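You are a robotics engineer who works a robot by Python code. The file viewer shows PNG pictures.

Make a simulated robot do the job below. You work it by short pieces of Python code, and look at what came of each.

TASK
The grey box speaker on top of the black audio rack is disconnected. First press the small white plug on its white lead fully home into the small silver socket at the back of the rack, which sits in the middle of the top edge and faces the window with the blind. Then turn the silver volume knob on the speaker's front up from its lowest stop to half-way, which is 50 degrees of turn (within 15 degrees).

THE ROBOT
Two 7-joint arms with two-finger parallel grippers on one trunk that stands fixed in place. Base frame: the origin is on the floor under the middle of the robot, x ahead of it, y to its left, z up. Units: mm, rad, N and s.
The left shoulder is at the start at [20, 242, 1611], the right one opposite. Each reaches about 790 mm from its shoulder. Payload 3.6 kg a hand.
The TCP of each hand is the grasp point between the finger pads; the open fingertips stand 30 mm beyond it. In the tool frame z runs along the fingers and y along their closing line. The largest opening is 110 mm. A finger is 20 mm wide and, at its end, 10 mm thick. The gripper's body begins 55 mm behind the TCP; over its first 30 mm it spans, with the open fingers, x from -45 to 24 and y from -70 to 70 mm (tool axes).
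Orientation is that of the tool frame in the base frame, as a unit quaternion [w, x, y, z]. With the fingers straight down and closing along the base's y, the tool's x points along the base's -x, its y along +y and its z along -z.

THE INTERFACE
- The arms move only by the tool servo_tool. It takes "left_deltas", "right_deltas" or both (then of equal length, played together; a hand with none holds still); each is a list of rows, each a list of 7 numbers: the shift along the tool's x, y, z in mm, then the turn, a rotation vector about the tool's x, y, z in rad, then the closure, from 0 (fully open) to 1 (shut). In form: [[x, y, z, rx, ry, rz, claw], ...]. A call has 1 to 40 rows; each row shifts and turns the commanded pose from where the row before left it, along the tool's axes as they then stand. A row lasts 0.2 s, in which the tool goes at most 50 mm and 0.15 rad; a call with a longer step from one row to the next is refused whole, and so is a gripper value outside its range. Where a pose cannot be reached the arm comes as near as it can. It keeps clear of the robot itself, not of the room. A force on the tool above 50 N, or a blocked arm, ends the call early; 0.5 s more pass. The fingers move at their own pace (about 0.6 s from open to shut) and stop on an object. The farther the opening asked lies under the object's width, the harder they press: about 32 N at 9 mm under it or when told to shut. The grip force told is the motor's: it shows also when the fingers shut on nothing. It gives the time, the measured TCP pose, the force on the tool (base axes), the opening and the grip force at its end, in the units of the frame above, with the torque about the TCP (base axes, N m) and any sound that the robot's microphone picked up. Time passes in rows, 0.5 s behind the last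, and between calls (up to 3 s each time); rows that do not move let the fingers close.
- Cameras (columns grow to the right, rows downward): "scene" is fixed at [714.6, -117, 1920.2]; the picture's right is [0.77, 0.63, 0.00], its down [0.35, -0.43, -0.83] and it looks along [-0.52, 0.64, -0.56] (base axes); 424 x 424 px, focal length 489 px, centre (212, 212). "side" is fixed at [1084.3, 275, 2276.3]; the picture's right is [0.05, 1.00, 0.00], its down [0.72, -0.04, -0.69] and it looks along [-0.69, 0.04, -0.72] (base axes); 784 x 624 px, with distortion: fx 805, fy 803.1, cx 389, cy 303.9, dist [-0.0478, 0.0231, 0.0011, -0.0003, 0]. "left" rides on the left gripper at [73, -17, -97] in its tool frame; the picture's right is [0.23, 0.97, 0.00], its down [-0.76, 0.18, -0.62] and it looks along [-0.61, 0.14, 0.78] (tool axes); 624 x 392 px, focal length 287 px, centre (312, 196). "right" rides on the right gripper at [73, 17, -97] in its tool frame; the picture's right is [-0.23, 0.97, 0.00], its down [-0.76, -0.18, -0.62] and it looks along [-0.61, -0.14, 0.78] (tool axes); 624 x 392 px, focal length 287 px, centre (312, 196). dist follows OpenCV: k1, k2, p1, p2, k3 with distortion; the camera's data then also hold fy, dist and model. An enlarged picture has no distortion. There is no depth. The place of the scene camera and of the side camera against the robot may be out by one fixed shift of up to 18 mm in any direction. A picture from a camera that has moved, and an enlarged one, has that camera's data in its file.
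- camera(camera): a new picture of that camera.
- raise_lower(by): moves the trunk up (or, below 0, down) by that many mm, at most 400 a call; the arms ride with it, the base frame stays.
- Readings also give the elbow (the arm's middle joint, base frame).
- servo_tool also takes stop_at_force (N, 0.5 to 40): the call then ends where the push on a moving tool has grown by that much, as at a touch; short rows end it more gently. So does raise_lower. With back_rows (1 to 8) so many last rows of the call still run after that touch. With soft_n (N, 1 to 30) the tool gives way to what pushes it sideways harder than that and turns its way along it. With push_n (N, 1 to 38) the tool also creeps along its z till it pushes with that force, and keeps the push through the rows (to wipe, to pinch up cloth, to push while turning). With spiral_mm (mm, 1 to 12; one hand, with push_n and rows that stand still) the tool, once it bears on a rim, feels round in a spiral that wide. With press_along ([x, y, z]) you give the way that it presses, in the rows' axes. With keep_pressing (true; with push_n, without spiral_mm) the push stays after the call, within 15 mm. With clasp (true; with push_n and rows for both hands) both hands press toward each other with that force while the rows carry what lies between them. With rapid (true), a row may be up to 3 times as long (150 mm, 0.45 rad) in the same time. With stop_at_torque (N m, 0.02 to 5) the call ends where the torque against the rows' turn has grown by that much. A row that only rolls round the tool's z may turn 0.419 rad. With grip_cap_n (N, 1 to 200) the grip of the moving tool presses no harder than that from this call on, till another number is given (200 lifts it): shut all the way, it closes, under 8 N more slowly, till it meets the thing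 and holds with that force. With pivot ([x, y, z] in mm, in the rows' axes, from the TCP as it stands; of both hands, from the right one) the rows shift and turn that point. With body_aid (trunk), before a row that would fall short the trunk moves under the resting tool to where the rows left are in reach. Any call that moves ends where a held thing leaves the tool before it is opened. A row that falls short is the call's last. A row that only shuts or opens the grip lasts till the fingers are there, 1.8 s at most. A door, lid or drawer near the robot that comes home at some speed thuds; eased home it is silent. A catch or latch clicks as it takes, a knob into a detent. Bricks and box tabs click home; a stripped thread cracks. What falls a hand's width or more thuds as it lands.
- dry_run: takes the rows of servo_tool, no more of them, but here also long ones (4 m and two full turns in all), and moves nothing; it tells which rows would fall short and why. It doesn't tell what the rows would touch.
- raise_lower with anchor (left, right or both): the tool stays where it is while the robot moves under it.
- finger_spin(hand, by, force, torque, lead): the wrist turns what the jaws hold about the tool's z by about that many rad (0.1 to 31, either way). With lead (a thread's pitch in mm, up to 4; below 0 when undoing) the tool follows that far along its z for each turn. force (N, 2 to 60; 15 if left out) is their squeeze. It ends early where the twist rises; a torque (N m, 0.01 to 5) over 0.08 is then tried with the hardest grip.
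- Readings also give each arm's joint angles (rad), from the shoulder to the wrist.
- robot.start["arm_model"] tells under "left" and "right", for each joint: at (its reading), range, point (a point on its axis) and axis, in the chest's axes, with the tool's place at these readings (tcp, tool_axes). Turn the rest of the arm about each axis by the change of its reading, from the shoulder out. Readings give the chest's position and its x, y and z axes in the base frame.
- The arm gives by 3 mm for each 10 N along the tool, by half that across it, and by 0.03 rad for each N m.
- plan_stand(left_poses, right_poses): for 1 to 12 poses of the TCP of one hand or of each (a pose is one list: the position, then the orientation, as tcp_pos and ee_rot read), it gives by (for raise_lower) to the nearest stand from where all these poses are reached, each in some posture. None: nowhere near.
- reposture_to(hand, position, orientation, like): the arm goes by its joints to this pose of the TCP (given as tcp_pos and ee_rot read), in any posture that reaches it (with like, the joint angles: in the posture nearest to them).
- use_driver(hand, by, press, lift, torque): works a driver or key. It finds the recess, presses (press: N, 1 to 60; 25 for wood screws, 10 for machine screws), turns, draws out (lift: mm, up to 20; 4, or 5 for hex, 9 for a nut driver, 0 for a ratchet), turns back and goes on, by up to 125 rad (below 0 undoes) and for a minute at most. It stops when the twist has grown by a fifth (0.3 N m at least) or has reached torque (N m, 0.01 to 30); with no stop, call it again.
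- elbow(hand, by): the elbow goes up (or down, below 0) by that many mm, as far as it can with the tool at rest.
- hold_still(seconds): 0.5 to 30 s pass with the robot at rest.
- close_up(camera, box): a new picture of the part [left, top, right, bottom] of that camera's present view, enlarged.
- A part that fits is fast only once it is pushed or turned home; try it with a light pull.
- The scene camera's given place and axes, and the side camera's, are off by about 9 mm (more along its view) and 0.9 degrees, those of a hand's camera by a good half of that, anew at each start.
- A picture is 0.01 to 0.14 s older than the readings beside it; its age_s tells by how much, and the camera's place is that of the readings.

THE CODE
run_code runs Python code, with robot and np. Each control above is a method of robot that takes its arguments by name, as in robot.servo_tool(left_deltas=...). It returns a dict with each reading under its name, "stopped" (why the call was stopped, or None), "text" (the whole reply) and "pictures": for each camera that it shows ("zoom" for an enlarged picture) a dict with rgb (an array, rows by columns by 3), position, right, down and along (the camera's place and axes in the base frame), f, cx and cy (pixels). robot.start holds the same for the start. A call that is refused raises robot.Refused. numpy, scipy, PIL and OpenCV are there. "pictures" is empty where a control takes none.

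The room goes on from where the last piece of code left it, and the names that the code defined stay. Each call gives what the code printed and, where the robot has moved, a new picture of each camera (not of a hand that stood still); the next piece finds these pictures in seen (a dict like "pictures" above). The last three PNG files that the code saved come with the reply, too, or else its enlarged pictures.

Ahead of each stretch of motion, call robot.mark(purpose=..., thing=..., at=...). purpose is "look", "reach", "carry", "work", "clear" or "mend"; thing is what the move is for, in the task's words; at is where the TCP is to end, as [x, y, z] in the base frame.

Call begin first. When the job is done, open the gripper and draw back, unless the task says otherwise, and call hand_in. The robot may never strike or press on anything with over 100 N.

Request:
begin()

```text
The code runs in /workdir/runs/start0.
clock: 0.0
left_tcp_pos: [305.3, 433.4, 1651.9]
left_ee_rot: [0.0, 0.0, 1.0, 0.0]
left_force: [0.1, -0.3, 0.1]
left_ft_torque: [0.01, -0.03, -0.01]
left_width: 110.0
left_finger_force: 0.1
left_joint angles: [0.143, 2.225, 0.105, 1.833, -1.536, 1.997, 2.752]
left_elbow: [21.9, 487.2, 1806.7]
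right_tcp_pos: [343.5, 57.0, 1611.7]
right_ee_rot: [0.0, 0.0, 1.0, 0.0]
right_force: [-0.4, 0.1, 0.3]
right_ft_torque: [0.0, 0.02, -0.02]
right_width: 110.1
right_finger_force: 0.1
right_joint angles: [1.915, 0.023, -1.346, 1.499, -2.065, 2.285, -2.414]
right_elbow: [312.4, -220.5, 1724.0]
trunk travel left (down, up): [-725.0, 39.0]
chest position: [-0.3, 0.0, 1611.5]
chest axes: [[1.0, -0.0002, -0.0008], [0.0002, 1.0, -0.0002], [0.0008, 0.0002, 1.0]]
at 0 s; pictures: scene, right, left, side
```

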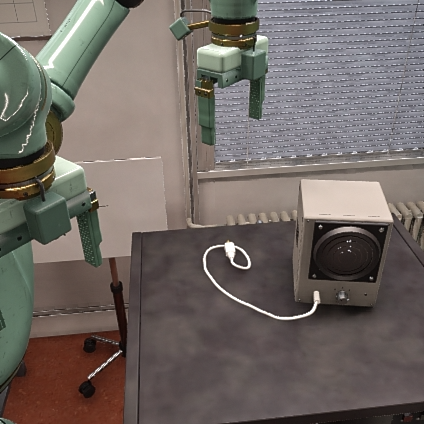

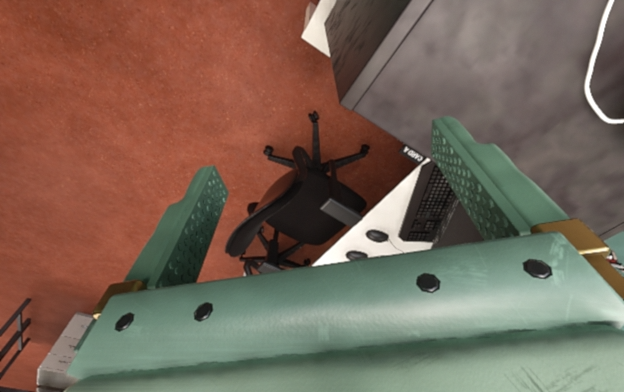

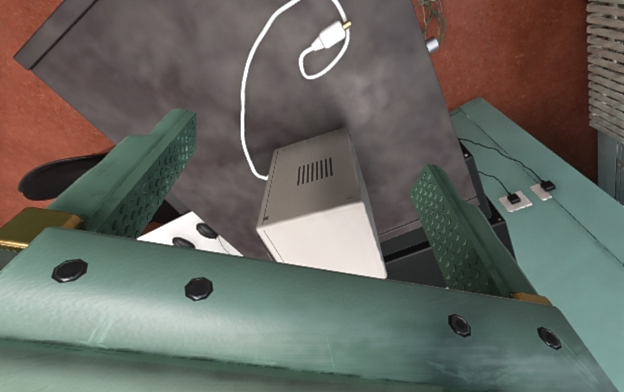

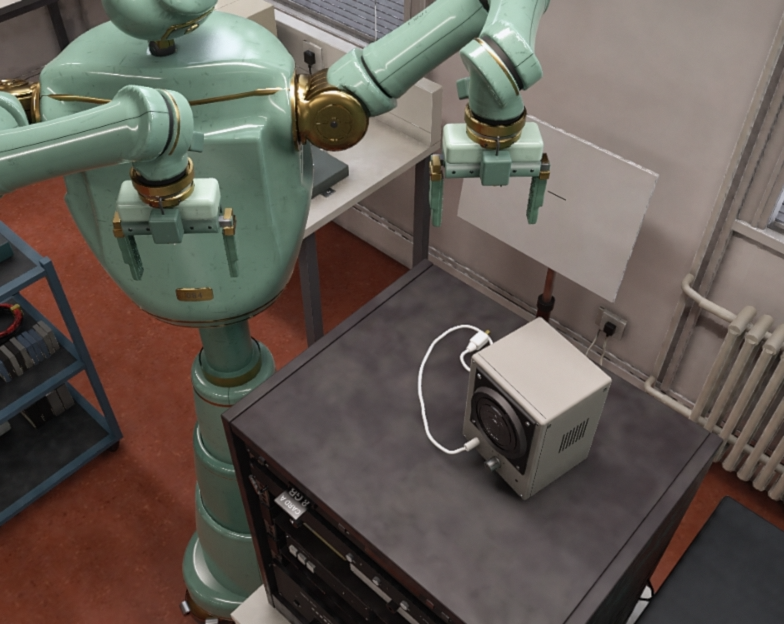

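```python
import json
print(robot.start.keys())
for k,v in robot.start['pictures'].items():
    print(k, {a:b for a,b in v.items() if a!='rgb'})
print(robot.start['arm_model'])
z1=robot.close_up(camera='left', box=[280,0,400,90])
z2=robot.close_up(camera='left', box=[390,0,490,80])
z3=robot.close_up(camera='scene', box=[190,220,270,300])
for z in (z1,z2,z3):
    print({a:b for a,b in z['pictures']['zoom'].items() if a!='rgb'}, z['pictures']['zoom']['rgb'].shape)
print(z1['text'])
```

```text
dict_keys(['stopped', 'text', 'clock', 'left_tcp_pos', 'left_ee_rot', 'left_force', 'left_ft_torque', 'left_width', 'left_finger_force', 'left_joint angles', 'left_elbow', 'right_tcp_pos', 'right_ee_rot', 'right_force', 'right_ft_torque', 'right_width', 'right_finger_force', 'right_joint angles', 'right_elbow', 'trunk travel left (down, up)', 'chest position', 'chest axes', 'pictures', 'arm_model'])
scene {'position': array([ 714.6, -117. , 1920.2]), 'right': array([0.7739, 0.6333, 0.    ]), 'down': array([ 0.3547, -0.4334, -0.8285]), 'along': array([-0.5247,  0.6411, -0.5601]), 'f': 488.9, 'cx': 212.0, 'cy': 212.0, 'age_s': 0.085}
right {'position': array([ 270.7,   72.8, 1709.3]), 'right': array([2.272e-01, 9.738e-01, 7.000e-04]), 'down': array([ 0.7618, -0.1782,  0.6229]), 'along': array([ 0.6067, -0.1409, -0.7823]), 'f': 287.3, 'cx': 312.0, 'cy': 196.0, 'age_s': 0.089}
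left {'position': array([ 231.8,  415.6, 1748.3]), 'right': array([-2.287e-01,  9.735e-01,  3.000e-04]), 'down': array([0.7624, 0.1788, 0.6219]), 'along': array([ 0.6054,  0.1424, -0.7831]), 'f': 287.3, 'cx': 312.0, 'cy': 196.0, 'age_s': 0.102}
side {'position': array([1084.3,  275. , 2276.3]), 'right': array([0.0506, 0.9987, 0.    ]), 'down': array([ 0.7189, -0.0364, -0.6941]), 'along': array([-0.6932,  0.0351, -0.7199]), 'f': 805.0, 'cx': 389.0, 'cy': 303.9, 'fy': 803.1, 'dist': array([-0.0478,  0.0231,  0.0011, -0.0003,  0.    ]), 'model': 'radial', 'age_s': 0.082}
{'left': {'at': [0.14294, 2.22512, 0.10402, 1.83242, -1.53519, 1.99613, 2.75186], 'range': [[-1.15192, 2.96706], [-0.40143, 2.56563], [-2.56563, 2.56563], [0.03491, 2.51327], [-2.86234, 2.86234], [-2.86234, 2.86234], [-3.00197, 3.00197]], 'point': [[19.5, 173.3, 0.3], [19.5, 241.4, 0.3], [11.4, 315.6, 56.7], [20.8, 487.0, 194.8], [114.3, 484.4, 219.0], [302.7, 432.2, 230.8], [302.8, 432.2, 175.8]], 'axis': [[0.0, -1.0, -0.0002], [0.9898, 0.0, 0.1428], [0.0869, -0.7934, -0.6025], [0.2155, 0.6055, -0.7662], [-0.962, 0.2663, -0.0601], [-0.3295, 0.8009, 0.5], [-0.001, -0.0002, 1.0]], 'slides': [False, False, False, False, False, False, False], 'tcp': [302.9, 432.3, 40.8], 'tool_axes': [[-1.0, -0.0001, -0.001], [-0.0001, 1.0, 0.0002], [0.001, 0.0002, -1.0]]}, 'right': {'at': [1.91515, 0.02251, -1.34565, 1.49924, -2.0649, 2.28516, -2.41466], 'range': [[-1.15192, 2.96706], [-0.40143, 2.56563], [-2.56563, 2.56563], [0.03491, 2.51327], [-2.86234, 2.86234], [-2.86234, 2.86234], [-3.00197, 3.00197]], 'point': [[19.5, -174.0, 0.2], [19.5, -242.1, 0.2], [107.6, -244.2, 31.8], [311.5, -220.7, 111.9], [340.1, -134.0, 143.6], [342.6, 56.1, 190.8], [342.7, 56.1, 135.8]], 'axis': [[0.0, -1.0, -0.0002], [0.3379, 0.0002, -0.9412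], [0.9409, -0.0227, 0.3378], [-0.3341, -0.2234, 0.9157], [0.0126, 0.9703, 0.2414], [-0.5749, 0.6474, -0.5003], [0.0006, 0.0003, -1.0]], 'slides': [False, False, False, False, False, False, False], 'tcp': [342.7, 56.1, 0.8], 'tool_axes': [[-1.0, 0.0004, -0.0006], [0.0004, 1.0, 0.0003], [0.0006, 0.0003, -1.0]]}}
{'position': array([ 231.8,  415.6, 1748.3]), 'right': array([-2.287e-01,  9.735e-01,  3.000e-04]), 'down': array([0.7624, 0.1788, 0.6219]), 'along': array([ 0.6054,  0.1424, -0.7831]), 'f': 1251.6, 'cx': 190.0, 'cy': 853.7, 'age_s': 0.102} (392, 624, 3)
{'position': array([ 231.8,  415.6, 1748.3]), 'right': array([-2.287e-01,  9.735e-01,  3.000e-04]), 'down': array([0.7624, 0.1788, 0.6219]), 'along': array([ 0.6054,  0.1424, -0.7831]), 'f': 1408.0, 'cx': -315.2, 'cy': 960.4, 'age_s': 0.102} (392, 624, 3)
{'position': array([ 714.6, -117. , 1920.2]), 'right': array([0.7739, 0.6333, 0.    ]), 'down': array([ 0.3547, -0.4334, -0.8285]), 'along': array([-0.5247,  0.6411, -0.5601]), 'f': 2591.3, 'cx': 116.6, 'cy': -42.4, 'age_s': 0.085} (424, 424, 3)
4.36 times; it has an f, cx and cy of its own
at 0 s; pictures: 002_zoom.png, 003_zoom.png, 004_zoom.png
```

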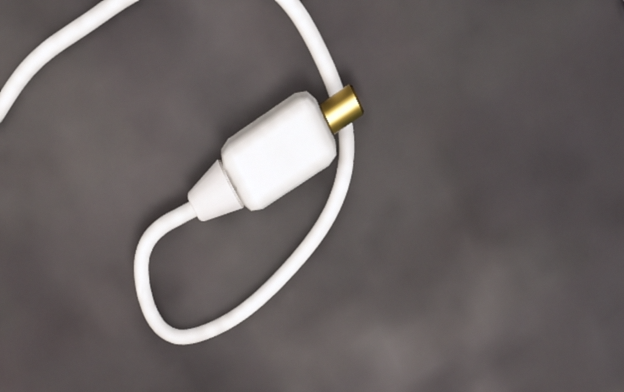

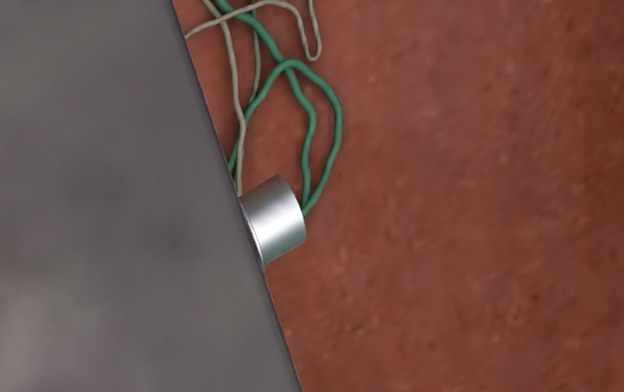

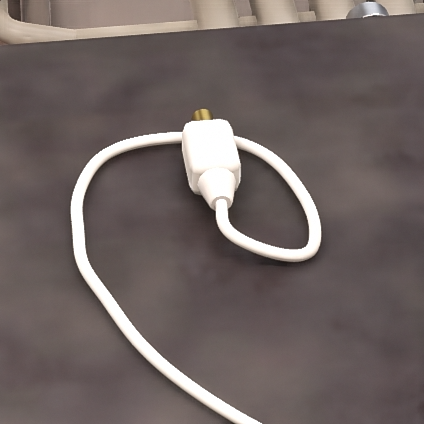

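```python
from PIL import Image
import cv2
P0=robot.start['pictures']
Z={'Lplug':z1['pictures']['zoom'],'Lsock':z2['pictures']['zoom'],'Splug':z3['pictures']['zoom']}
Z['Dplug']=robot.close_up(camera='side', box=[430,300,550,395])['pictures']['zoom']
Z['Dknob']=robot.close_up(camera='side', box=[435,410,555,505])['pictures']['zoom']
Z['Sknob']=robot.close_up(camera='scene', box=[305,258,375,328])['pictures']['zoom']
```

```text
at 0 s; pictures: 005_zoom.png, 006_zoom.png, 007_zoom.png
```

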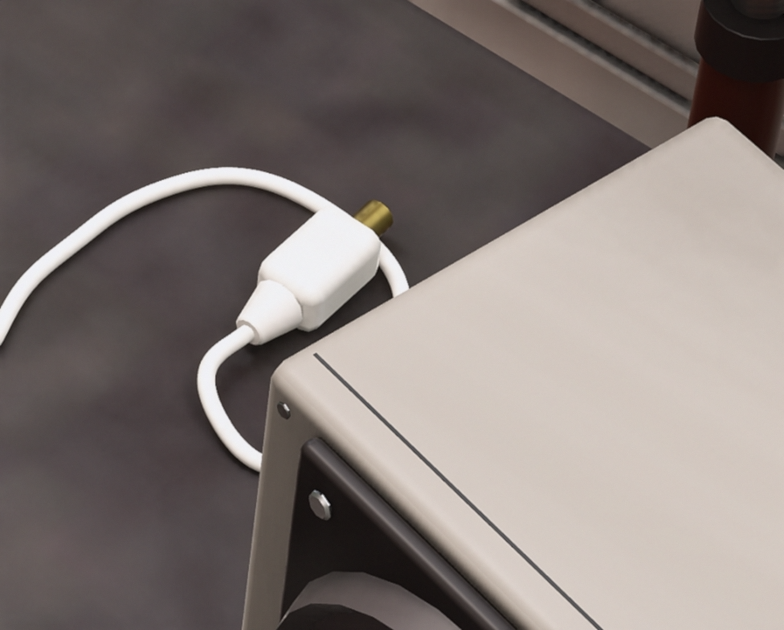

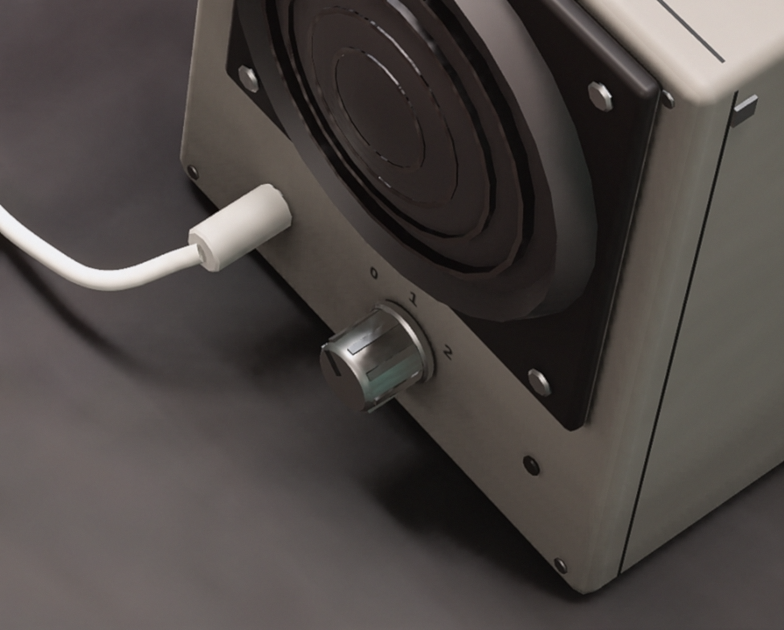

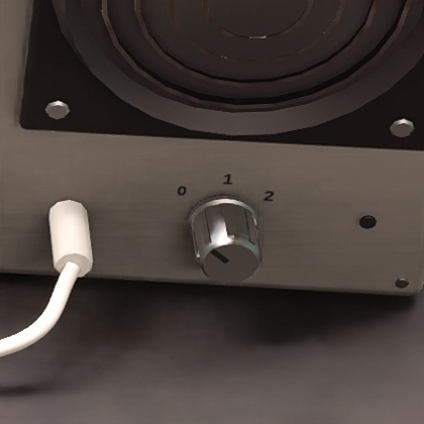

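```python
from scipy.spatial.transform import Rotation as Rot
np.set_printoptions(precision=3, suppress=True, linewidth=160)
def ray(c,u,v):
    if 'dist' in c and c.get('dist') is not None:
        K=np.array([[c['f'],0,c['cx']],[0,c.get('fy',c['f']),c['cy']],[0,0,1.]])
        p=cv2.undistortPoints(np.array([[[u,v]]],float),K,np.array(c['dist'])).ravel()
        x,y=p
    else:
        x=(u-c['cx'])/c['f']; y=(v-c['cy'])/c['f']
    d=np.array(c['along'])+x*np.array(c['right'])+y*np.array(c['down'])
    return np.array(c['position'],float), d/np.linalg.norm(d)
def tri(*obs):
    A=np.zeros((3,3));b=np.zeros(3);rs=[ray(*o) for o in obs]
    for p,d in rs:
        M=np.eye(3)-np.outer(d,d);A+=M;b+=M@p
    X=np.linalg.solve(A,b)
    return X,[round(float(np.linalg.norm(np.cross(X-p,d))),1) for p,d in rs]
def onz(c,u,v,z):
    p,d=ray(c,u,v); return p+d*(z-p[2])/d[2]
def proj(c,X):
    q=np.array(X,float)-c['position']
    x=q@c['right']/(q@c['along']);y=q@c['down']/(q@c['along'])
    if c.get('dist') is not None:
        k1,k2,p1,p2,k3=c['dist'];r2=x*x+y*y;f=1+k1*r2+k2*r2**2+k3*r2**3
        x,y=x*f+2*p1*x*y+p2*(r2+2*x*x), y*f+p1*(r2+2*y*y)+2*p2*x*y
    return np.array([c['cx']+c['f']*x,c['cy']+c.get('fy',c['f'])*y])
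print('tip',tri((Z['Lplug'],355,100),(Z['Splug'],202,113),(Z['Dplug'],381,211)))
print('tail',tri((Z['Lplug'],196,206),(Z['Splug'],222,203),(Z['Dplug'],248,331)))
print('sock',tri((Z['Lsock'],292,210),(Z['Splug'],367,10)))
print('knob',tri((Z['Dknob'],342,378),(Z['Sknob'],229,264)))
print('corner near',tri((P0['side'],224,416),(P0['left'],14,58),(P0['right'],341,103)))
print('corner back-left',tri((P0['side'],428,260),(P0['scene'],132,232)))
def zoom(cam,u,v,w):
    W,H={'scene':(424,424),'side':(784,624),'left':(624,392),'right':(624,392)}[cam]
    h=w*H/W
    l=min(max(u-w/2,0),W-w);t=min(max(v-h/2,0),H-h)
    return robot.close_up(camera=cam,box=[int(l),int(t),int(l+w),int(t+h)])['pictures']['zoom']
Z['Lspk']=zoom('left',322,205,260)
Z['Sspk']=zoom('scene',343,245,140)
Z['Dspk']=zoom('side',537,410,250)
```

```text
tip (array([ 271.238,  469.667, 1359.049]), [0.9, 2.8, 2.6])
tail (array([ 306.501,  434.259, 1358.66 ]), [0.9, 3.2, 2.9])
sock (array([ 267.618,  586.371, 1336.919]), [1.9, 1.9])
knob (array([ 525.832,  430.187, 1387.029]), [0.5, 0.5])
corner near (array([ 405.221,   76.914, 1359.99 ]), [2.5, 4.0, 1.8])
corner back-left (array([  88.571,  391.903, 1341.242]), [3.6, 3.6])
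at 0 s; pictures: 008_zoom.png, 009_zoom.png, 010_zoom.png
```

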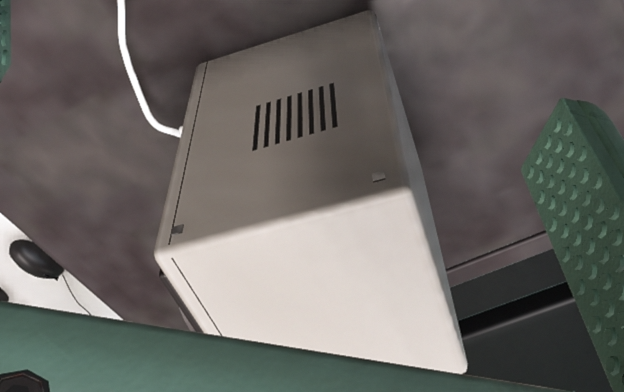

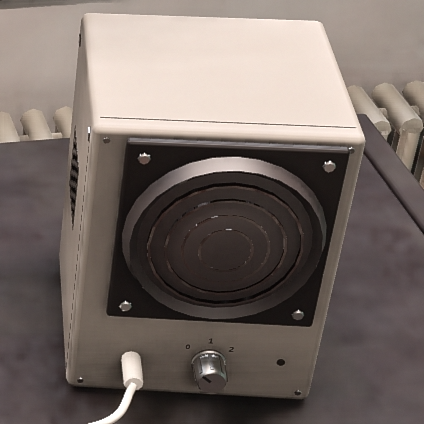

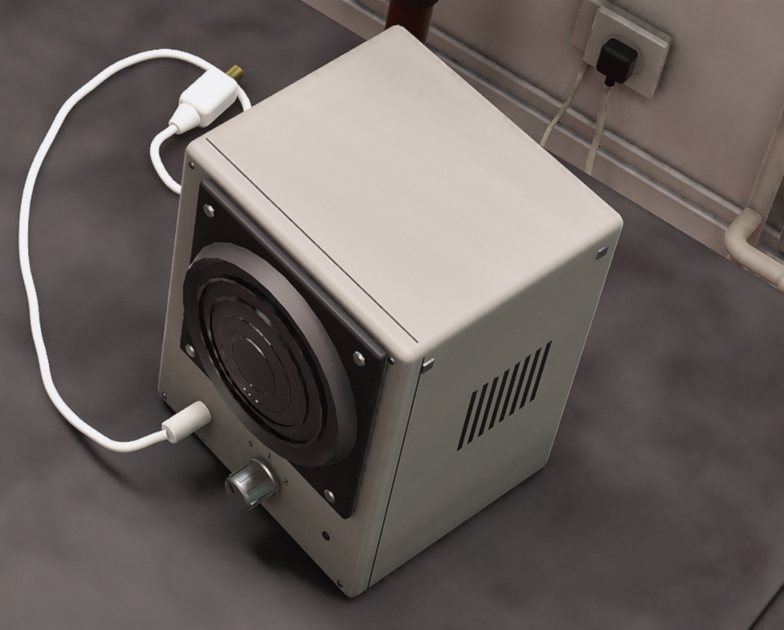

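```python
Z['SLf']=zoom('scene',232,105,100)
Z['DLf']=zoom('side',488,185,140)
Z['DRf']=zoom('side',180,240,150)
```

```text
at 0 s; pictures: 011_zoom.png, 012_zoom.png, 013_zoom.png
```

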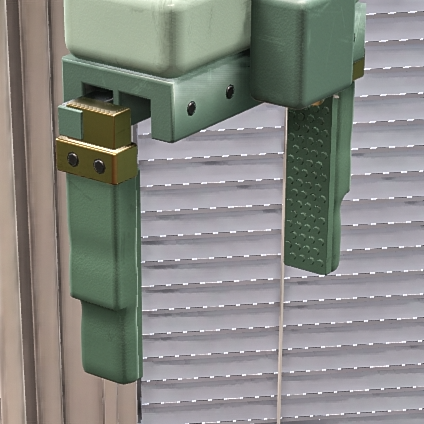

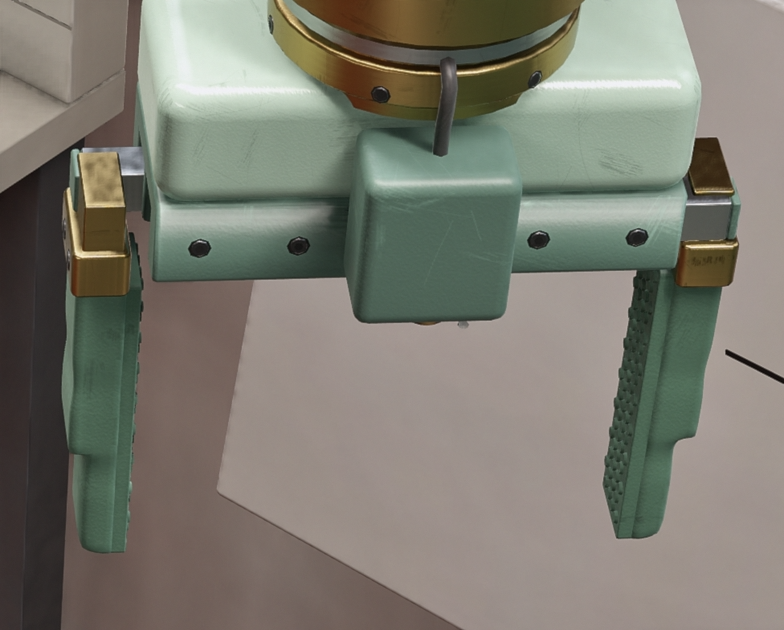

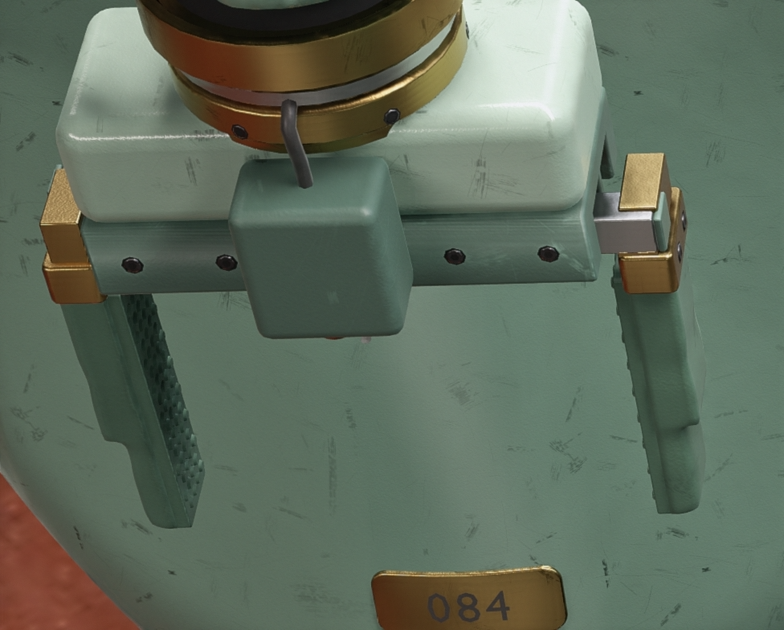

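```python
Z['Dc1']=zoom('side',230,416,130)
Z['Lc1']=zoom('left',30,58,104)
Z['Rc1']=zoom('right',345,103,104)
```

```text
at 0 s; pictures: 014_zoom.png, 015_zoom.png, 016_zoom.png
```

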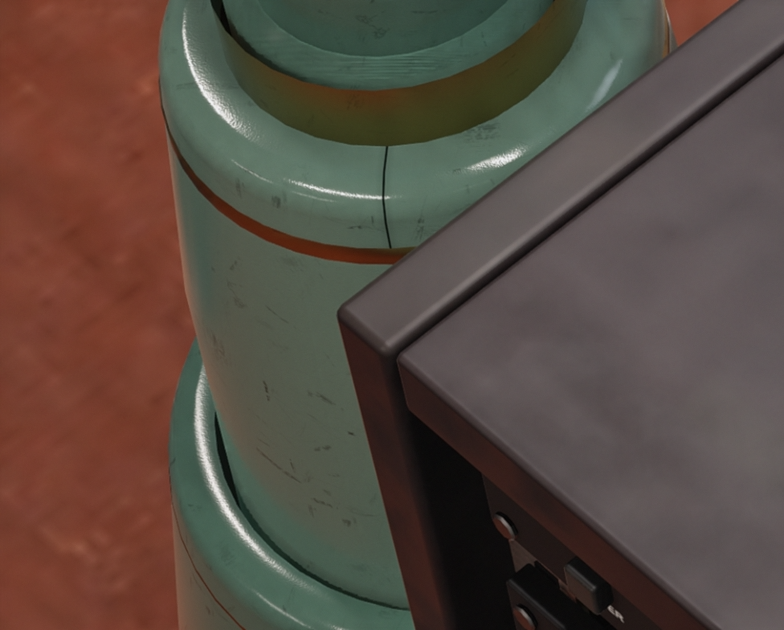

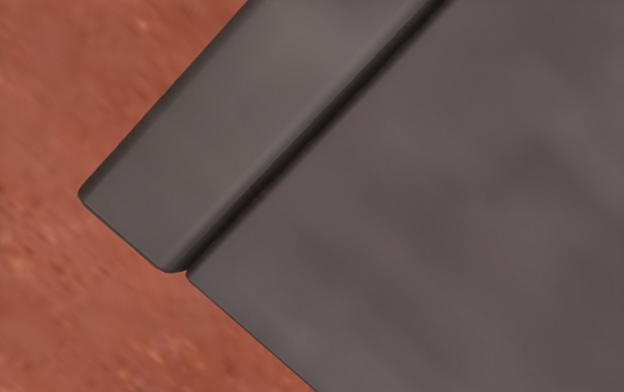

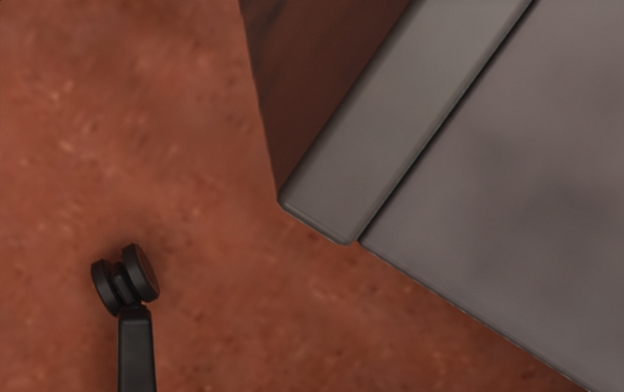

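```python
Z['Dc2']=zoom('side',430,265,130)
Z['Sc2']=zoom('scene',140,240,70)
Z['Dc3']=zoom('side',715,440,130)
```

```text
at 0 s; pictures: 017_zoom.png, 018_zoom.png, 019_zoom.png
```

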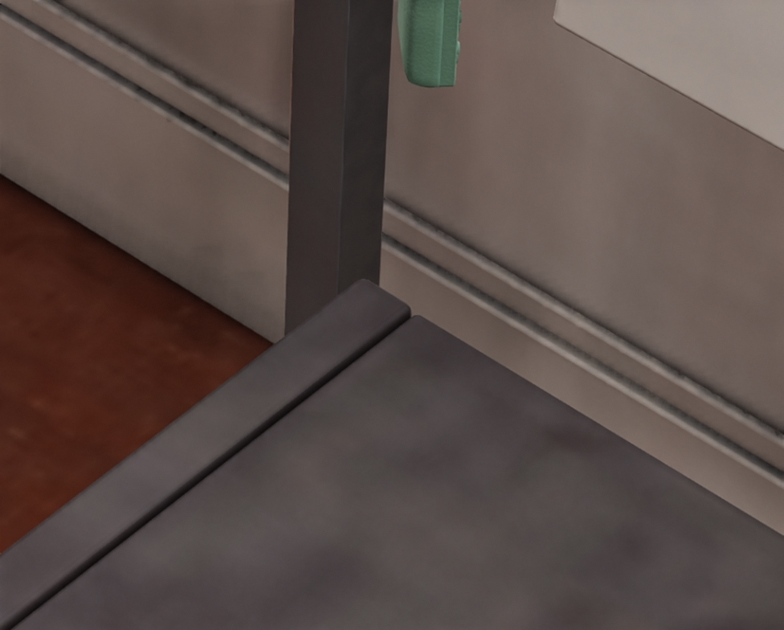

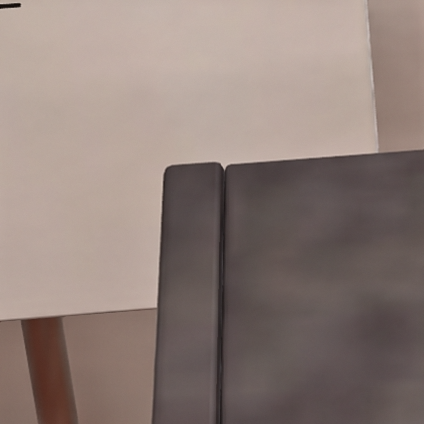

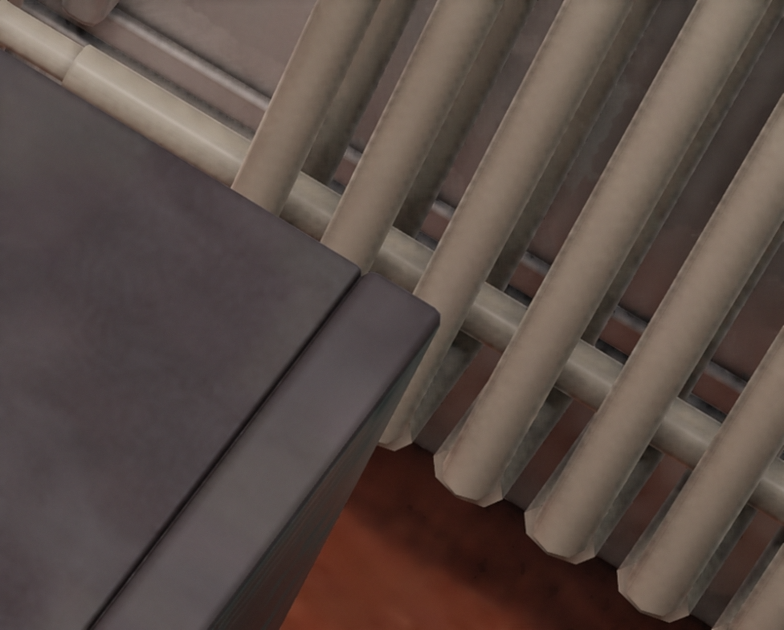

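```python
Z['Sc3']=zoom('scene',390,225,68)
Z['Lf1']=zoom('left',178,130,104)
Z['Lf2']=zoom('left',428,185,104)
```

```text
at 0 s; pictures: 020_zoom.png, 021_zoom.png, 022_zoom.png
```

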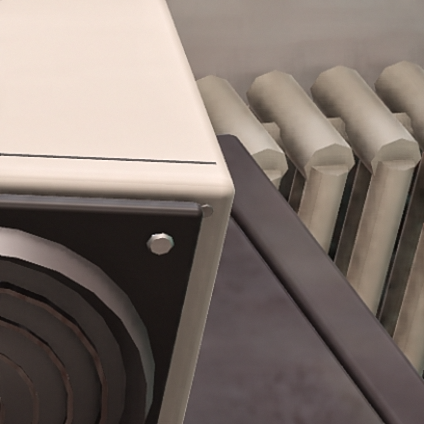

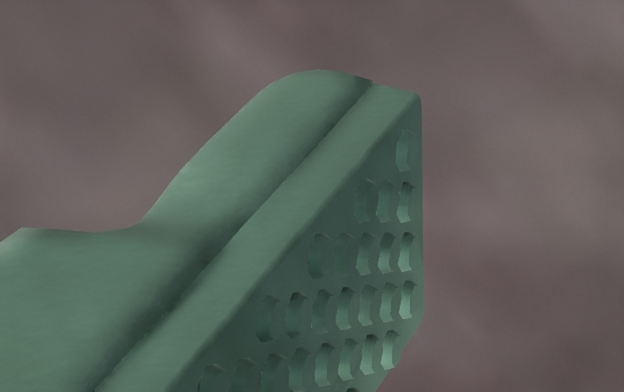

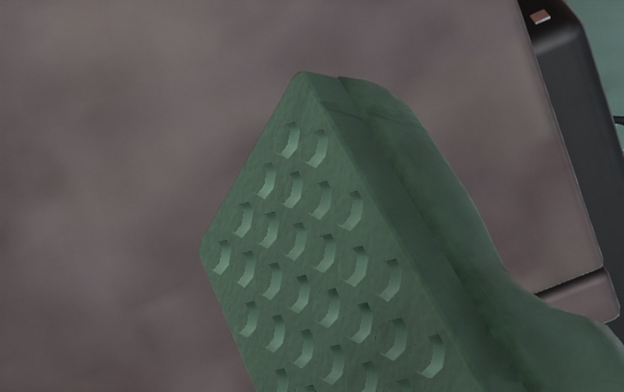

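```python
Z['Ssock']=zoom('scene',259,222,40)
Z['Lsock2']=zoom('left',432,45,60)
Z['Lplug2']=zoom('left',332,36,70)
```

```text
at 0 s; pictures: 023_zoom.png, 024_zoom.png, 025_zoom.png
```

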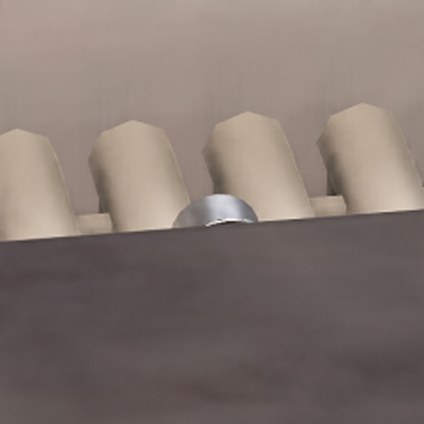

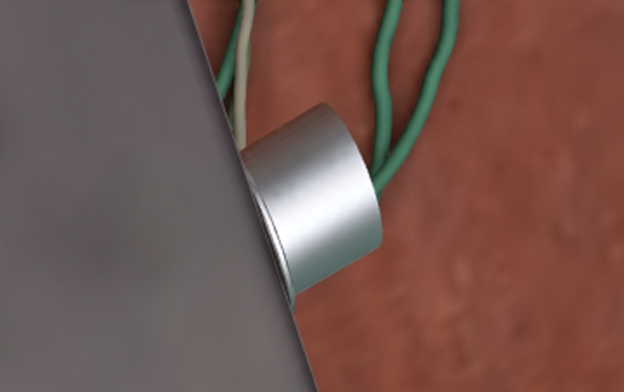

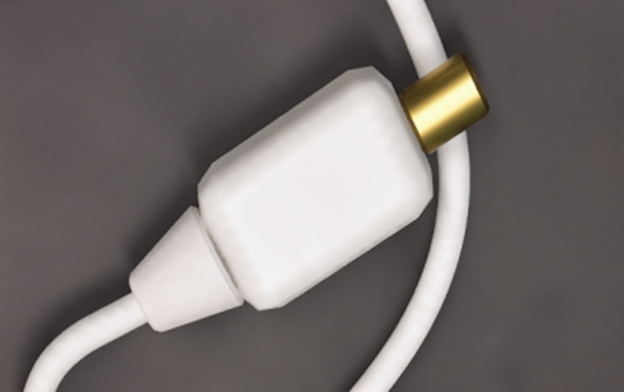

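```python
from scipy.optimize import least_squares
def Rq(q): return Rot.from_quat([q[1],q[2],q[3],q[0]]).as_matrix()
def qR(R):
    q=Rot.from_matrix(R).as_quat(); return [float(q[3]),float(q[0]),float(q[1]),float(q[2])]
S=robot.start
pL0=np.array(S['left_tcp_pos']);RL0=Rq(S['left_ee_rot']);pR0=np.array(S['right_tcp_pos']);RR0=Rq(S['right_ee_rot'])
print(S['left_ee_rot'],S['left_tcp_pos'])
def corr(c,d):
    # d: shift (cam axes) and rotvec (cam axes)
    M=np.array([c['right'],c['down'],c['along']]).T
    U,_,Vt=np.linalg.svd(M);M=U@Vt
    M2=M@Rot.from_rotvec(d[3:]).as_matrix()
    o=dict(c);o['position']=np.array(c['position'])+M@d[:3];o['right'],o['down'],o['along']=M2.T
    return o
known=[('Lf1',420,94,pL0+RL0@[10,-55,30]),('Lf1',423,316,pL0+RL0@[-10,-55,30]),('Lf2',299,69,pL0+RL0@[10,55,30]),('Lf2',198,254,pL0+RL0@[-10,55,30]),
('SLf',284,267,pL0+RL0@[10,55,30]),('SLf',327,276,pL0+RL0@[-10,55,30]),('SLf',141,379,pL0+RL0@[-10,-55,30]),
('DLf',125,552,pL0+RL0@[-10,-55,30]),('DLf',617,538,pL0+RL0@[-10,55,30]),('DLf',603,485,pL0+RL0@[10,55,30]),
('DRf',191,527,pR0+RR0@[-10,-55,30]),('DRf',204,470,pR0+RR0@[10,-55,30]),('DRf',657,513,pR0+RR0@[-10,55,30])]
for k,u,v,X in known: print(k,(u,v),proj(Z[k],X))
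pts={
'c1':[('Dc1',397,359),('Lc1',186,274),('Rc1',358,242)],
'c1o':[('Dc1',338,313),('Lc1',77,195),('Rc1',279,204)],
'c2':[('Dc2',414,315),('Sc2',227,165)],
'c2o':[('Dc2',363,278),('Sc2',164,166)],
'c3o':[('Dc3',441,314),('Sc3',234,134)],
'sTL':[('Sspk',144,158),('Dplug',319,504)],
'sBL':[('Sknob',57,110),('Dknob',247,78)],
'sBR':[('Sknob',402,128),('Dknob',539,383)],
'sTR':[('Sc3',159,244),('Dknob',599,96)],
'led':[('Sknob',367,222),('Dknob',531,465)],
'ssBR':[('Sknob',402,283),('Dknob',560,566)],
'ssBL':[('Sspk',80,380),('Dknob',193,172)],
'ssTL':[('Sspk',106,140),('Dplug',284,409)],
'ssTR':[('Sc3',207,211),('Dknob',668,99)],
'seam':[('Lspk',172,258),('Sspk',100,118),('Dplug',315,354)],
'tip':[('Lplug2',474,83),('Splug',202,115),('Dplug',381,212)],
'tail':[('Lplug2',143,304),('Splug',222,202),('Dplug',248,331)],
'knob':[('Dknob',342,378),('Sknob',229,264)],
}
names=list(pts)
X0=np.array([tri(*[(Z[k],u,v) for k,u,v in pts[n]])[0] for n in names])
ci={'S':0,'D':1,'L':2,'R':3}
def res(x):
    d=x[:24].reshape(4,6);sh=x[24:27];X=x[27:].reshape(-1,3);r=[]
    C={}
    def cam(k):
        if k not in C:
            c=corr(Z[k],d[ci[k[0]]])
            if k[0] in 'SD': c['position']=c['position']+sh
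            C[k]=c
        return C[k]
    for k,u,v,Xk in known:
        c=cam(k);dist=np.linalg.norm(Xk-c['position'])
        r+=list((proj(c,Xk)-[u,v])*dist/c['f']/0.8)
    for n,Xn in zip(names,X):
        for k,u,v in pts[n]:
            c=cam(k);dist=np.linalg.norm(Xn-c['position'])
            r+=list((proj(c,Xn)-[u,v])*dist/c['f']/0.6)
    for i in range(4):
        s=1 if i<2 else 0.55
        r+=list(d[i,:3]/(np.array([5,5,8])*s));r+=list(d[i,3:]/(0.009*s))
    r+=list(sh/8)
    D=dict(zip(names,X))
    r+=[(D['c1'][2]-D['c2'][2])/.7,(D['c1o'][2]-D['c2o'][2])/.7,(D['c3o'][2]-D['c2o'][2])/.7,(D['sTL'][2]-D['sTR'][2])/.5,(D['sBL'][2]-D['sBR'][2])/.5]
    r+=list((D['ssTL']-D['ssBL'])[:2]/.5)+list((D['ssTR']-D['ssBR'])[:2]/.5)
    return np.array(r)
sol=least_squares(res,np.r_[np.zeros(27),X0.ravel()],x_scale='jac')
dC=sol.x[:24].reshape(4,6);shC=sol.x[24:27];PT=dict(zip(names,sol.x[27:].reshape(-1,3)))
print(sol.cost,dC,shC,sep='\n')
for n in names: print(n,PT[n])
print(sol.fun[:26])
```

```text
[0.0, 0.0, 1.0, 0.0] [305.3, 433.4, 1651.9]
Lf1 (420, 94) [453.465 114.198]
Lf1 (423, 316) [454.407 336.821]
Lf2 (299, 69) [272.895  64.595]
Lf2 (198, 254) [173.836 244.178]
SLf (284, 267) [284.716 227.238]
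SLf (327, 276) [328.835 240.452]
SLf (141, 379) [141.291 339.617]
DLf (125, 552) [124.315 528.57 ]
DLf (617, 538) [609.947 512.568]
DLf (603, 485) [595.089 456.099]
DRf (191, 527) [185.439 511.984]
DRf (204, 470) [198.993 454.714]
DRf (657, 513) [647.088 495.876]
18.000360855811742
[[  0.144   1.133 -12.541   0.01   -0.004   0.017]
 [  2.979  -2.516   4.152  -0.001  -0.003  -0.006]
 [  1.196   0.172   5.498   0.003  -0.007  -0.008]
 [ -1.671  -0.746  -0.591   0.001  -0.002  -0.001]]
[ 0.77  -1.067  6.104]
c1 [ 416.844   88.805 1361.247]
c1o [ 404.208   73.933 1362.881]
c2 [ 108.068  397.354 1361.442]
c2o [  93.354  383.741 1362.706]
c3o [ 475.517  766.516 1362.894]
sTL [ 477.737  414.201 1523.601]
sBL [ 478.063  414.107 1431.63 ]
sBR [ 549.857  460.994 1431.62 ]
sTR [ 549.445  460.695 1523.53 ]
led [ 545.011  464.606 1394.328]
ssBR [ 555.221  471.171 1373.602]
ssBL [ 459.706  409.467 1373.212]
ssTL [ 459.603  409.373 1529.24 ]
ssTR [ 555.174  471.15  1529.515]
seam [ 451.606  415.766 1535.165]
tip [ 271.589  466.275 1372.115]
tail [ 305.926  431.75  1371.143]
knob [ 522.928  430.694 1392.327]
[ 0.679 -0.139  0.707  1.009 -0.029 -0.478 -0.519 -0.343 -1.041 -1.291 -0.89   0.334  1.164 -0.346  1.36   0.684 -0.428  0.933 -0.542 -0.199 -0.044 -0.175
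  0.264 -0.322 -1.637  0.036]
at 0 s; pictures: none, as the robot has not moved
```

```python
AM=S['arm_model']
chest=np.array(S['chest position']);CA=np.array(S['chest axes']).T
def fk(q,hand='left',ch=None,full=False):
    m=AM[hand];R=np.eye(3);t=np.zeros(3);ps=[]
    ch=chest if ch is None else ch
    for i in range(7):
        a=np.array(m['axis'][i]);a=a/np.linalg.norm(a);p=np.array(m['point'][i])
        ps.append(ch+CA@(R@p+t))
        Ri=Rot.from_rotvec(a*(q[i]-m['at'][i])).as_matrix()
        t=t+R@(p-Ri@p);R=R@Ri
    P=ch+CA@(R@np.array(m['tcp'])+t);Rt=CA@R@np.array(m['tool_axes']).T
    return (P,Rt,np.array(ps)) if full else (P,Rt)
def ik(P,R,q0,hand='left',ch=None,w=0.3):
    rg=np.array(AM[hand]['range'])
    def f(q):
        p,r=fk(q,hand,ch)
        return np.r_[p-P,200*Rot.from_matrix(r@R.T).as_rotvec(),w*(q-q0)]
    s=least_squares(f,np.clip(q0,rg[:,0]+.03,rg[:,1]-.03),bounds=(rg[:,0]+.02,rg[:,1]-.02),max_nfev=60)
    return s.x,np.linalg.norm(s.fun[:6])
def Rdown(deg):
    a=np.radians(deg);x=np.array([np.cos(a),np.sin(a),0]);z=np.array([0,0,-1.]);return np.array([x,np.cross(z,x),z]).T
q0=np.array(S['left_joint angles'])
print(fk(q0,full=True))
n=np.array([-1,1,0])/2**.5;e=np.array([1,1,0])/2**.5
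q=q0
for s in np.linspace(0,1,6):
    q,er=ik(pL0+(np.array([288,450,1392])-pL0)*s,Rdown(180-225*s),q);print(q,round(er,2))
for s in np.linspace(0,1,6):
    q,er=ik(np.array([288,450,1440])*(1-s)+np.array([240,620,1440])*s,Rdown(-45+180*s),q);print(q,round(er,2))
q,er=ik(np.array([262,597,1365]),Rdown(135),q);print(q,er);qins=q
d=PT['ssBR']-PT['ssBL'];d[2]=0;rt=d/np.linalg.norm(d);an=np.array([rt[1],-rt[0],0]);print(rt,an)
def knobpose(th,ph,camout,K,off=20):
    th=np.radians(th);ph=np.radians(ph)
    u=np.cos(ph)*np.array([0,0,1.])+np.sin(ph)*rt
    z=-(np.cos(th)*an+np.sin(th)*u)
    x=(np.sin(th)*an-np.cos(th)*u)*(1 if camout else -1)
    R=np.array([x,np.cross(z,x),z]).T
    return K-z*off,R
K=PT['knob']-an*6
for co in (1,0):
  for th in (35,45,55):
    for ph in (-40,-25,10,25):
        P,R=knobpose(th,ph,co,K)
        w=P-R[:,2]*190
        r=robot.plan_stand(left_poses=[list(P)+qR(R)])
        print(co,th,ph,round(np.linalg.norm(w-[20,242,1611])),r['text'][:110])
```

```text
(array([ 302.631,  432.064, 1652.096]), array([[-1.   ,  0.001,  0.   ],
       [ 0.001,  1.   ,  0.001],
       [-0.   ,  0.001, -1.   ]]), array([[  19.235,  173.296, 1611.75 ],
       [  19.249,  241.396, 1611.736],
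       [  11.206,  315.616, 1668.118],
       [  20.74 ,  487.041, 1806.179],
       [ 114.244,  484.326, 1830.35 ],
       [ 302.582,  431.892, 1842.096],
       [ 302.638,  431.913, 1787.096]]))
[ 0.131  2.226  0.109  1.822 -1.535  1.994  2.748] 0.0
[ 0.165  2.122  0.025  1.944 -1.595  1.889  2.08 ] 0.0
[ 0.196  2.045 -0.096  2.037 -1.65   1.768  1.394] 0.0
[ 0.2    1.995 -0.23   2.1   -1.697  1.621  0.7  ] 0.0
[ 0.151  1.958 -0.335  2.133 -1.744  1.459  0.004] 0.0
[ 0.038  1.915 -0.384  2.133 -1.805  1.303 -0.692] 0.0
[ 0.135  2.001 -0.368  2.136 -1.697  1.384 -0.776] 0.0
[ 0.238  2.033 -0.521  2.076 -1.655  1.355 -0.274] 0.0
[ 0.302  2.06  -0.637  2.003 -1.611  1.334  0.225] 0.0
[ 0.338  2.078 -0.724  1.918 -1.567  1.32   0.724] 0.0
[ 0.352  2.086 -0.789  1.819 -1.52   1.314  1.221] 0.0
[ 0.346  2.084 -0.835  1.708 -1.471  1.315  1.715] 0.0
[ 0.276  1.909 -0.816  1.729 -1.617  1.204  1.92 ] 0.00028506660592616547
[0.84  0.543 0.   ] [ 0.543 -0.84   0.   ]
1 35 -40 543 by: -100.0
1 35 -25 561 by: -100.0
1 35 10 622 by: None
1 35 25 650 by: None
1 45 -40 511 by: -100.0
1 45 -25 535 by: -100.0
1 45 10 612 by: None
1 45 25 647 by: None
1 55 -40 481 by: 0.0
1 55 -25 511 by: 0.0
1 55 10 602 by: None
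1 55 25 643 by: None
0 35 -40 543 by: -100.0
0 35 -25 561 by: -100.0
0 35 10 622 by: None
0 35 25 650 by: None
0 45 -40 511 by: -100.0
0 45 -25 535 by: -100.0
0 45 10 612 by: None
0 45 25 647 by: None
0 55 -40 481 by: 0.0
0 55 -25 511 by: 0.0
0 55 10 602 by: None
0 55 25 643 by: None
at 0 s; pictures: scene, side
```

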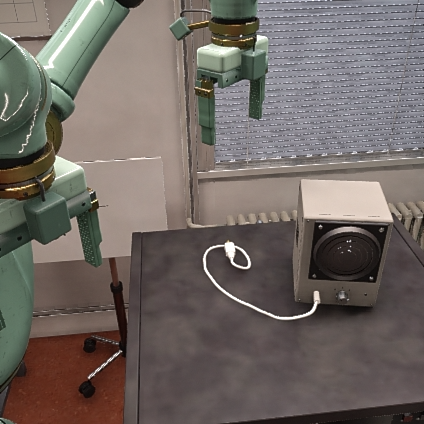

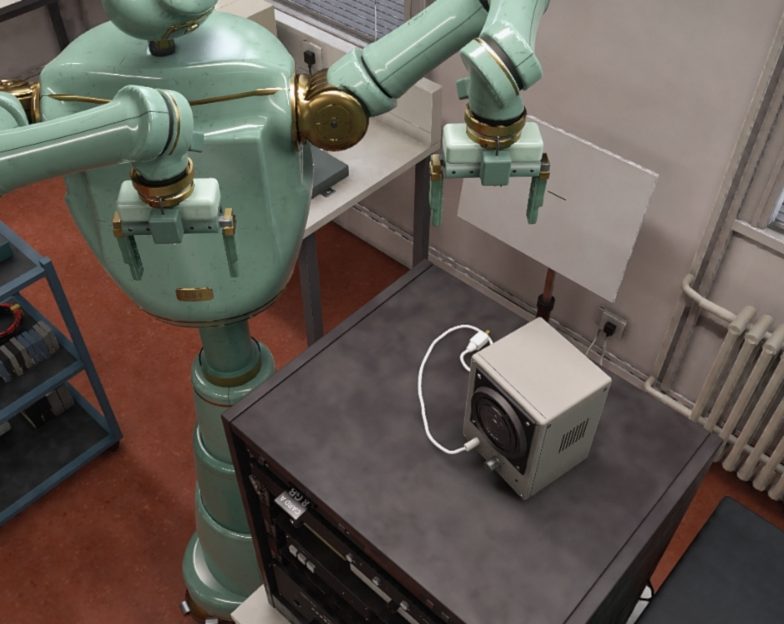

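```python
last=dict(S)
def pose(): return np.array(last['left_tcp_pos'],float),Rq(last['left_ee_rot'])
def rows_from(poses,claws,start=None):
    p,R=pose() if start is None else start
    rows=[]
    for (P,Q),c in zip(poses,claws):
        rows.append([float(a) for a in list(R.T@(P-p))+list(Rot.from_matrix(R.T@Q).as_rotvec())+[c]]);p,R=P,Q
    return rows
def show(r):
    for k in ('stopped','clock','left_tcp_pos','left_ee_rot','left_force','left_ft_torque','left_width','left_finger_force','left_joint angles','left_elbow','chest position'):
        print(k,r.get(k))
def go(rows,**kw):
    global last
    r=robot.servo_tool(left_deltas=rows,**kw);last=r
    print('\n'.join(l for l in r['text'].split('\n') if not l.startswith('right_') and not l.startswith('chest axes')))
    return r
def claw(w): return 1-w/110
Pa=np.array([288.,450,1460])
N=30
ss=np.arange(1,N+1)/N
appr=[(pL0+(Pa-pL0)*s,Rdown(180-225*s)) for s in ss]
cl=[claw(110-65*min(1,s*2)) for s in ss]
rows=rows_from(appr,cl)
print(robot.dry_run(left_deltas=rows)['text'])
robot.mark(purpose='reach',thing='small white plug',at=[288,450,1396])
r=go(rows[:18])
VIEW={}
def lz(name,u,v,w):
    c=zoom('left',u,v,w);Z[name]=c;VIEW[name]=pose();return c
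def lzX(name,X,w):
    c=corr(last['pictures']['left'],dC[2]);u,v=proj(c,X);return lz(name,u,v,w)
lzX('L1plug',(PT['tip']+PT['tail'])/2,110)
```

```text
every row is in reach
clock: 4.2
left_tcp_pos: [294.6, 443.4, 1535.9]
left_ee_rot: [0.001, 0.924, 0.383, 0.001]
left_force: [0.8, 0.3, 0.4]
left_ft_torque: [-0.02, 0.03, 0.03]
left_width: 45.3
left_finger_force: 0.0
left_joint angles: [0.234, 2.032, -0.157, 2.065, -1.662, 1.738, 0.627]
left_elbow: [16.7, 522.9, 1750.4]
left joints allow a turn about the tool's z of: [3.491, -2.443]
trunk travel left (down, up): [-725.0, 39.0]
chest position: [-0.2, 0.0, 1611.8]
Traceback (most recent call last):
  File "code11", line 33, in <module>
    lzX('L1plug',(PT['tip']+PT['tail'])/2,110)
    ~~~^^^^^^^^^^^^^^^^^^^^^^^^^^^^^^^^^^^^^^^
  File "code11", line 32, in lzX
    c=corr(last['pictures']['left'],dC[2]);u,v=proj(c,X);return lz(name,u,v,w)
           ~~~~~~~~~~~~~~~~^^^^^^^^
KeyError: 'left'
at 4 s; pictures: scene, left, side
```

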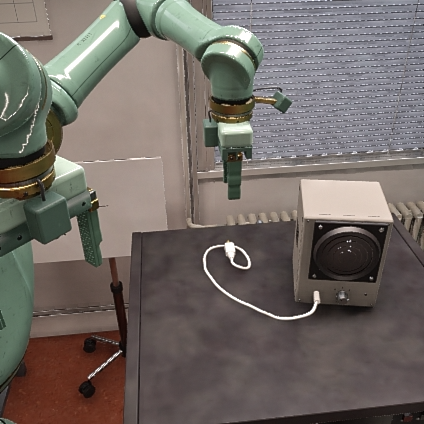

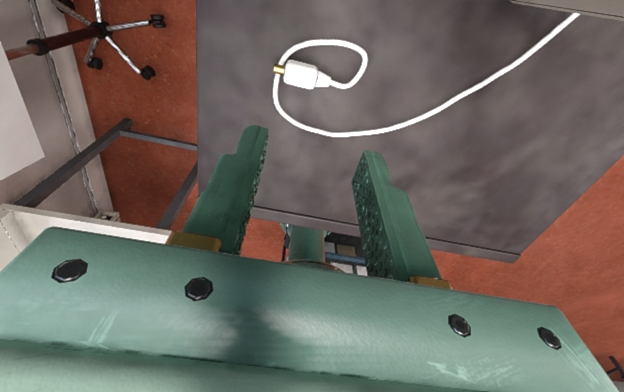

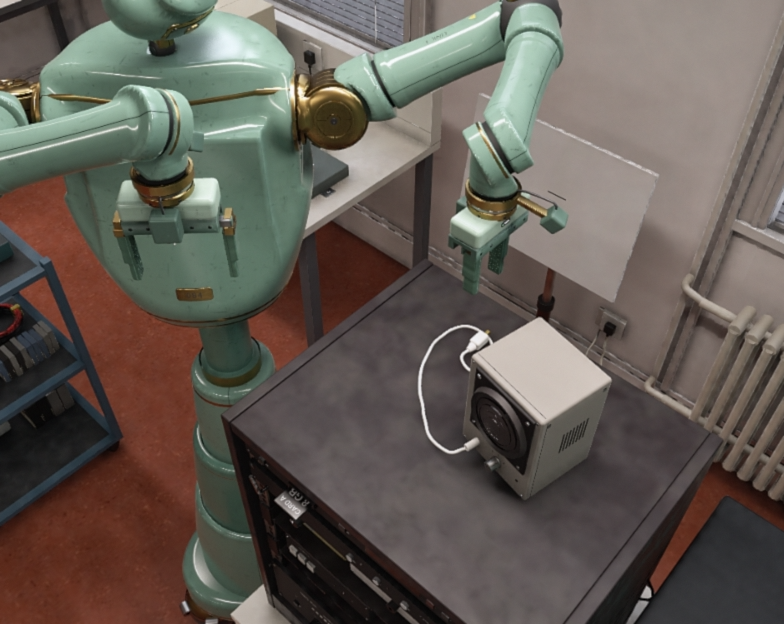

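```python
def lzX(name,X,w):
    c=corr(robot.camera(camera='left')['pictures']['left'],dC[2]);u,v=proj(c,X);return lz(name,u,v,w)
def fz(name,X,w):
    cam={'S':'scene','D':'side'}[name[0]]
    c=corr(P0[cam],dC[ci[name[0]]]);c['position']=c['position']+shC
    u,v=proj(c,X);Z[name]=zoom(cam,u,v,w);VIEW[name]=pose();return Z[name]
Z['L1full']=seen['left'];VIEW['L1full']=pose()
c=lzX('L1plug',(PT['tip']+PT['tail'])/2+[8,0,0],120)
print({a:b for a,b in c.items() if a!='rgb'})
print(proj(corr(c,dC[2]),PT['tip']),proj(corr(c,dC[2]),PT['tail']),proj(c,PT['tip']),proj(c,PT['tail']))
p,R=pose()
fz('S1hand',p+[20,20,50],130)
fz('D1hand',p+[20,20,40],170)
print(last['left_ee_rot'])
```

```text
{'position': array([ 334.1,  504.8, 1634.4]), 'right': array([ 0.849, -0.528,  0.001]), 'down': array([-0.413, -0.664,  0.623]), 'along': array([-0.328, -0.53 , -0.782]), 'f': 1494.2, 'cx': 322.4, 'cy': 879.8, 'age_s': 0.109}
[125.688 187.84 ] [416.349 259.634] [121.608 199.886] [406.681 268.511]
[0.001, 0.924, 0.383, 0.001]
at 4 s; pictures: 055_zoom.png, 056_zoom.png, 057_zoom.png
```

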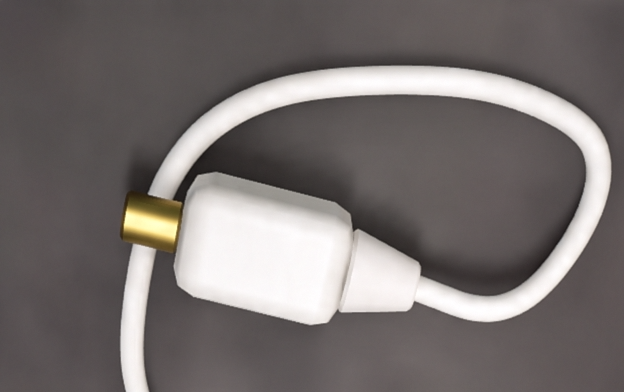

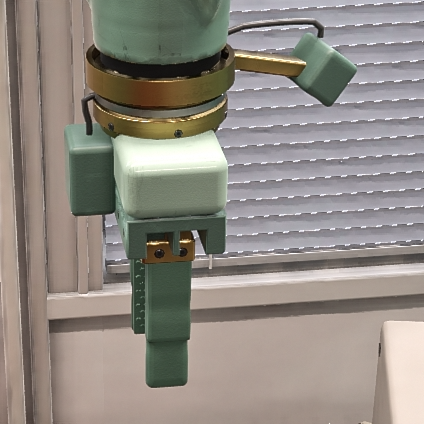

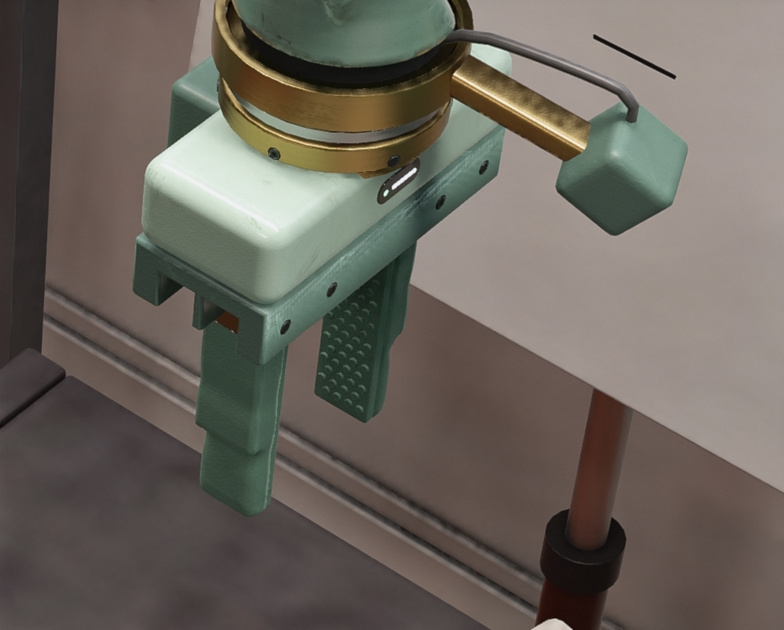

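```python
lz('L1c1',516,258,104)
lz('L1f1',258,145,104)
lz('L1f2',368,170,104)
```

```text
at 4 s; pictures: 058_zoom.png, 059_zoom.png, 060_zoom.png
```

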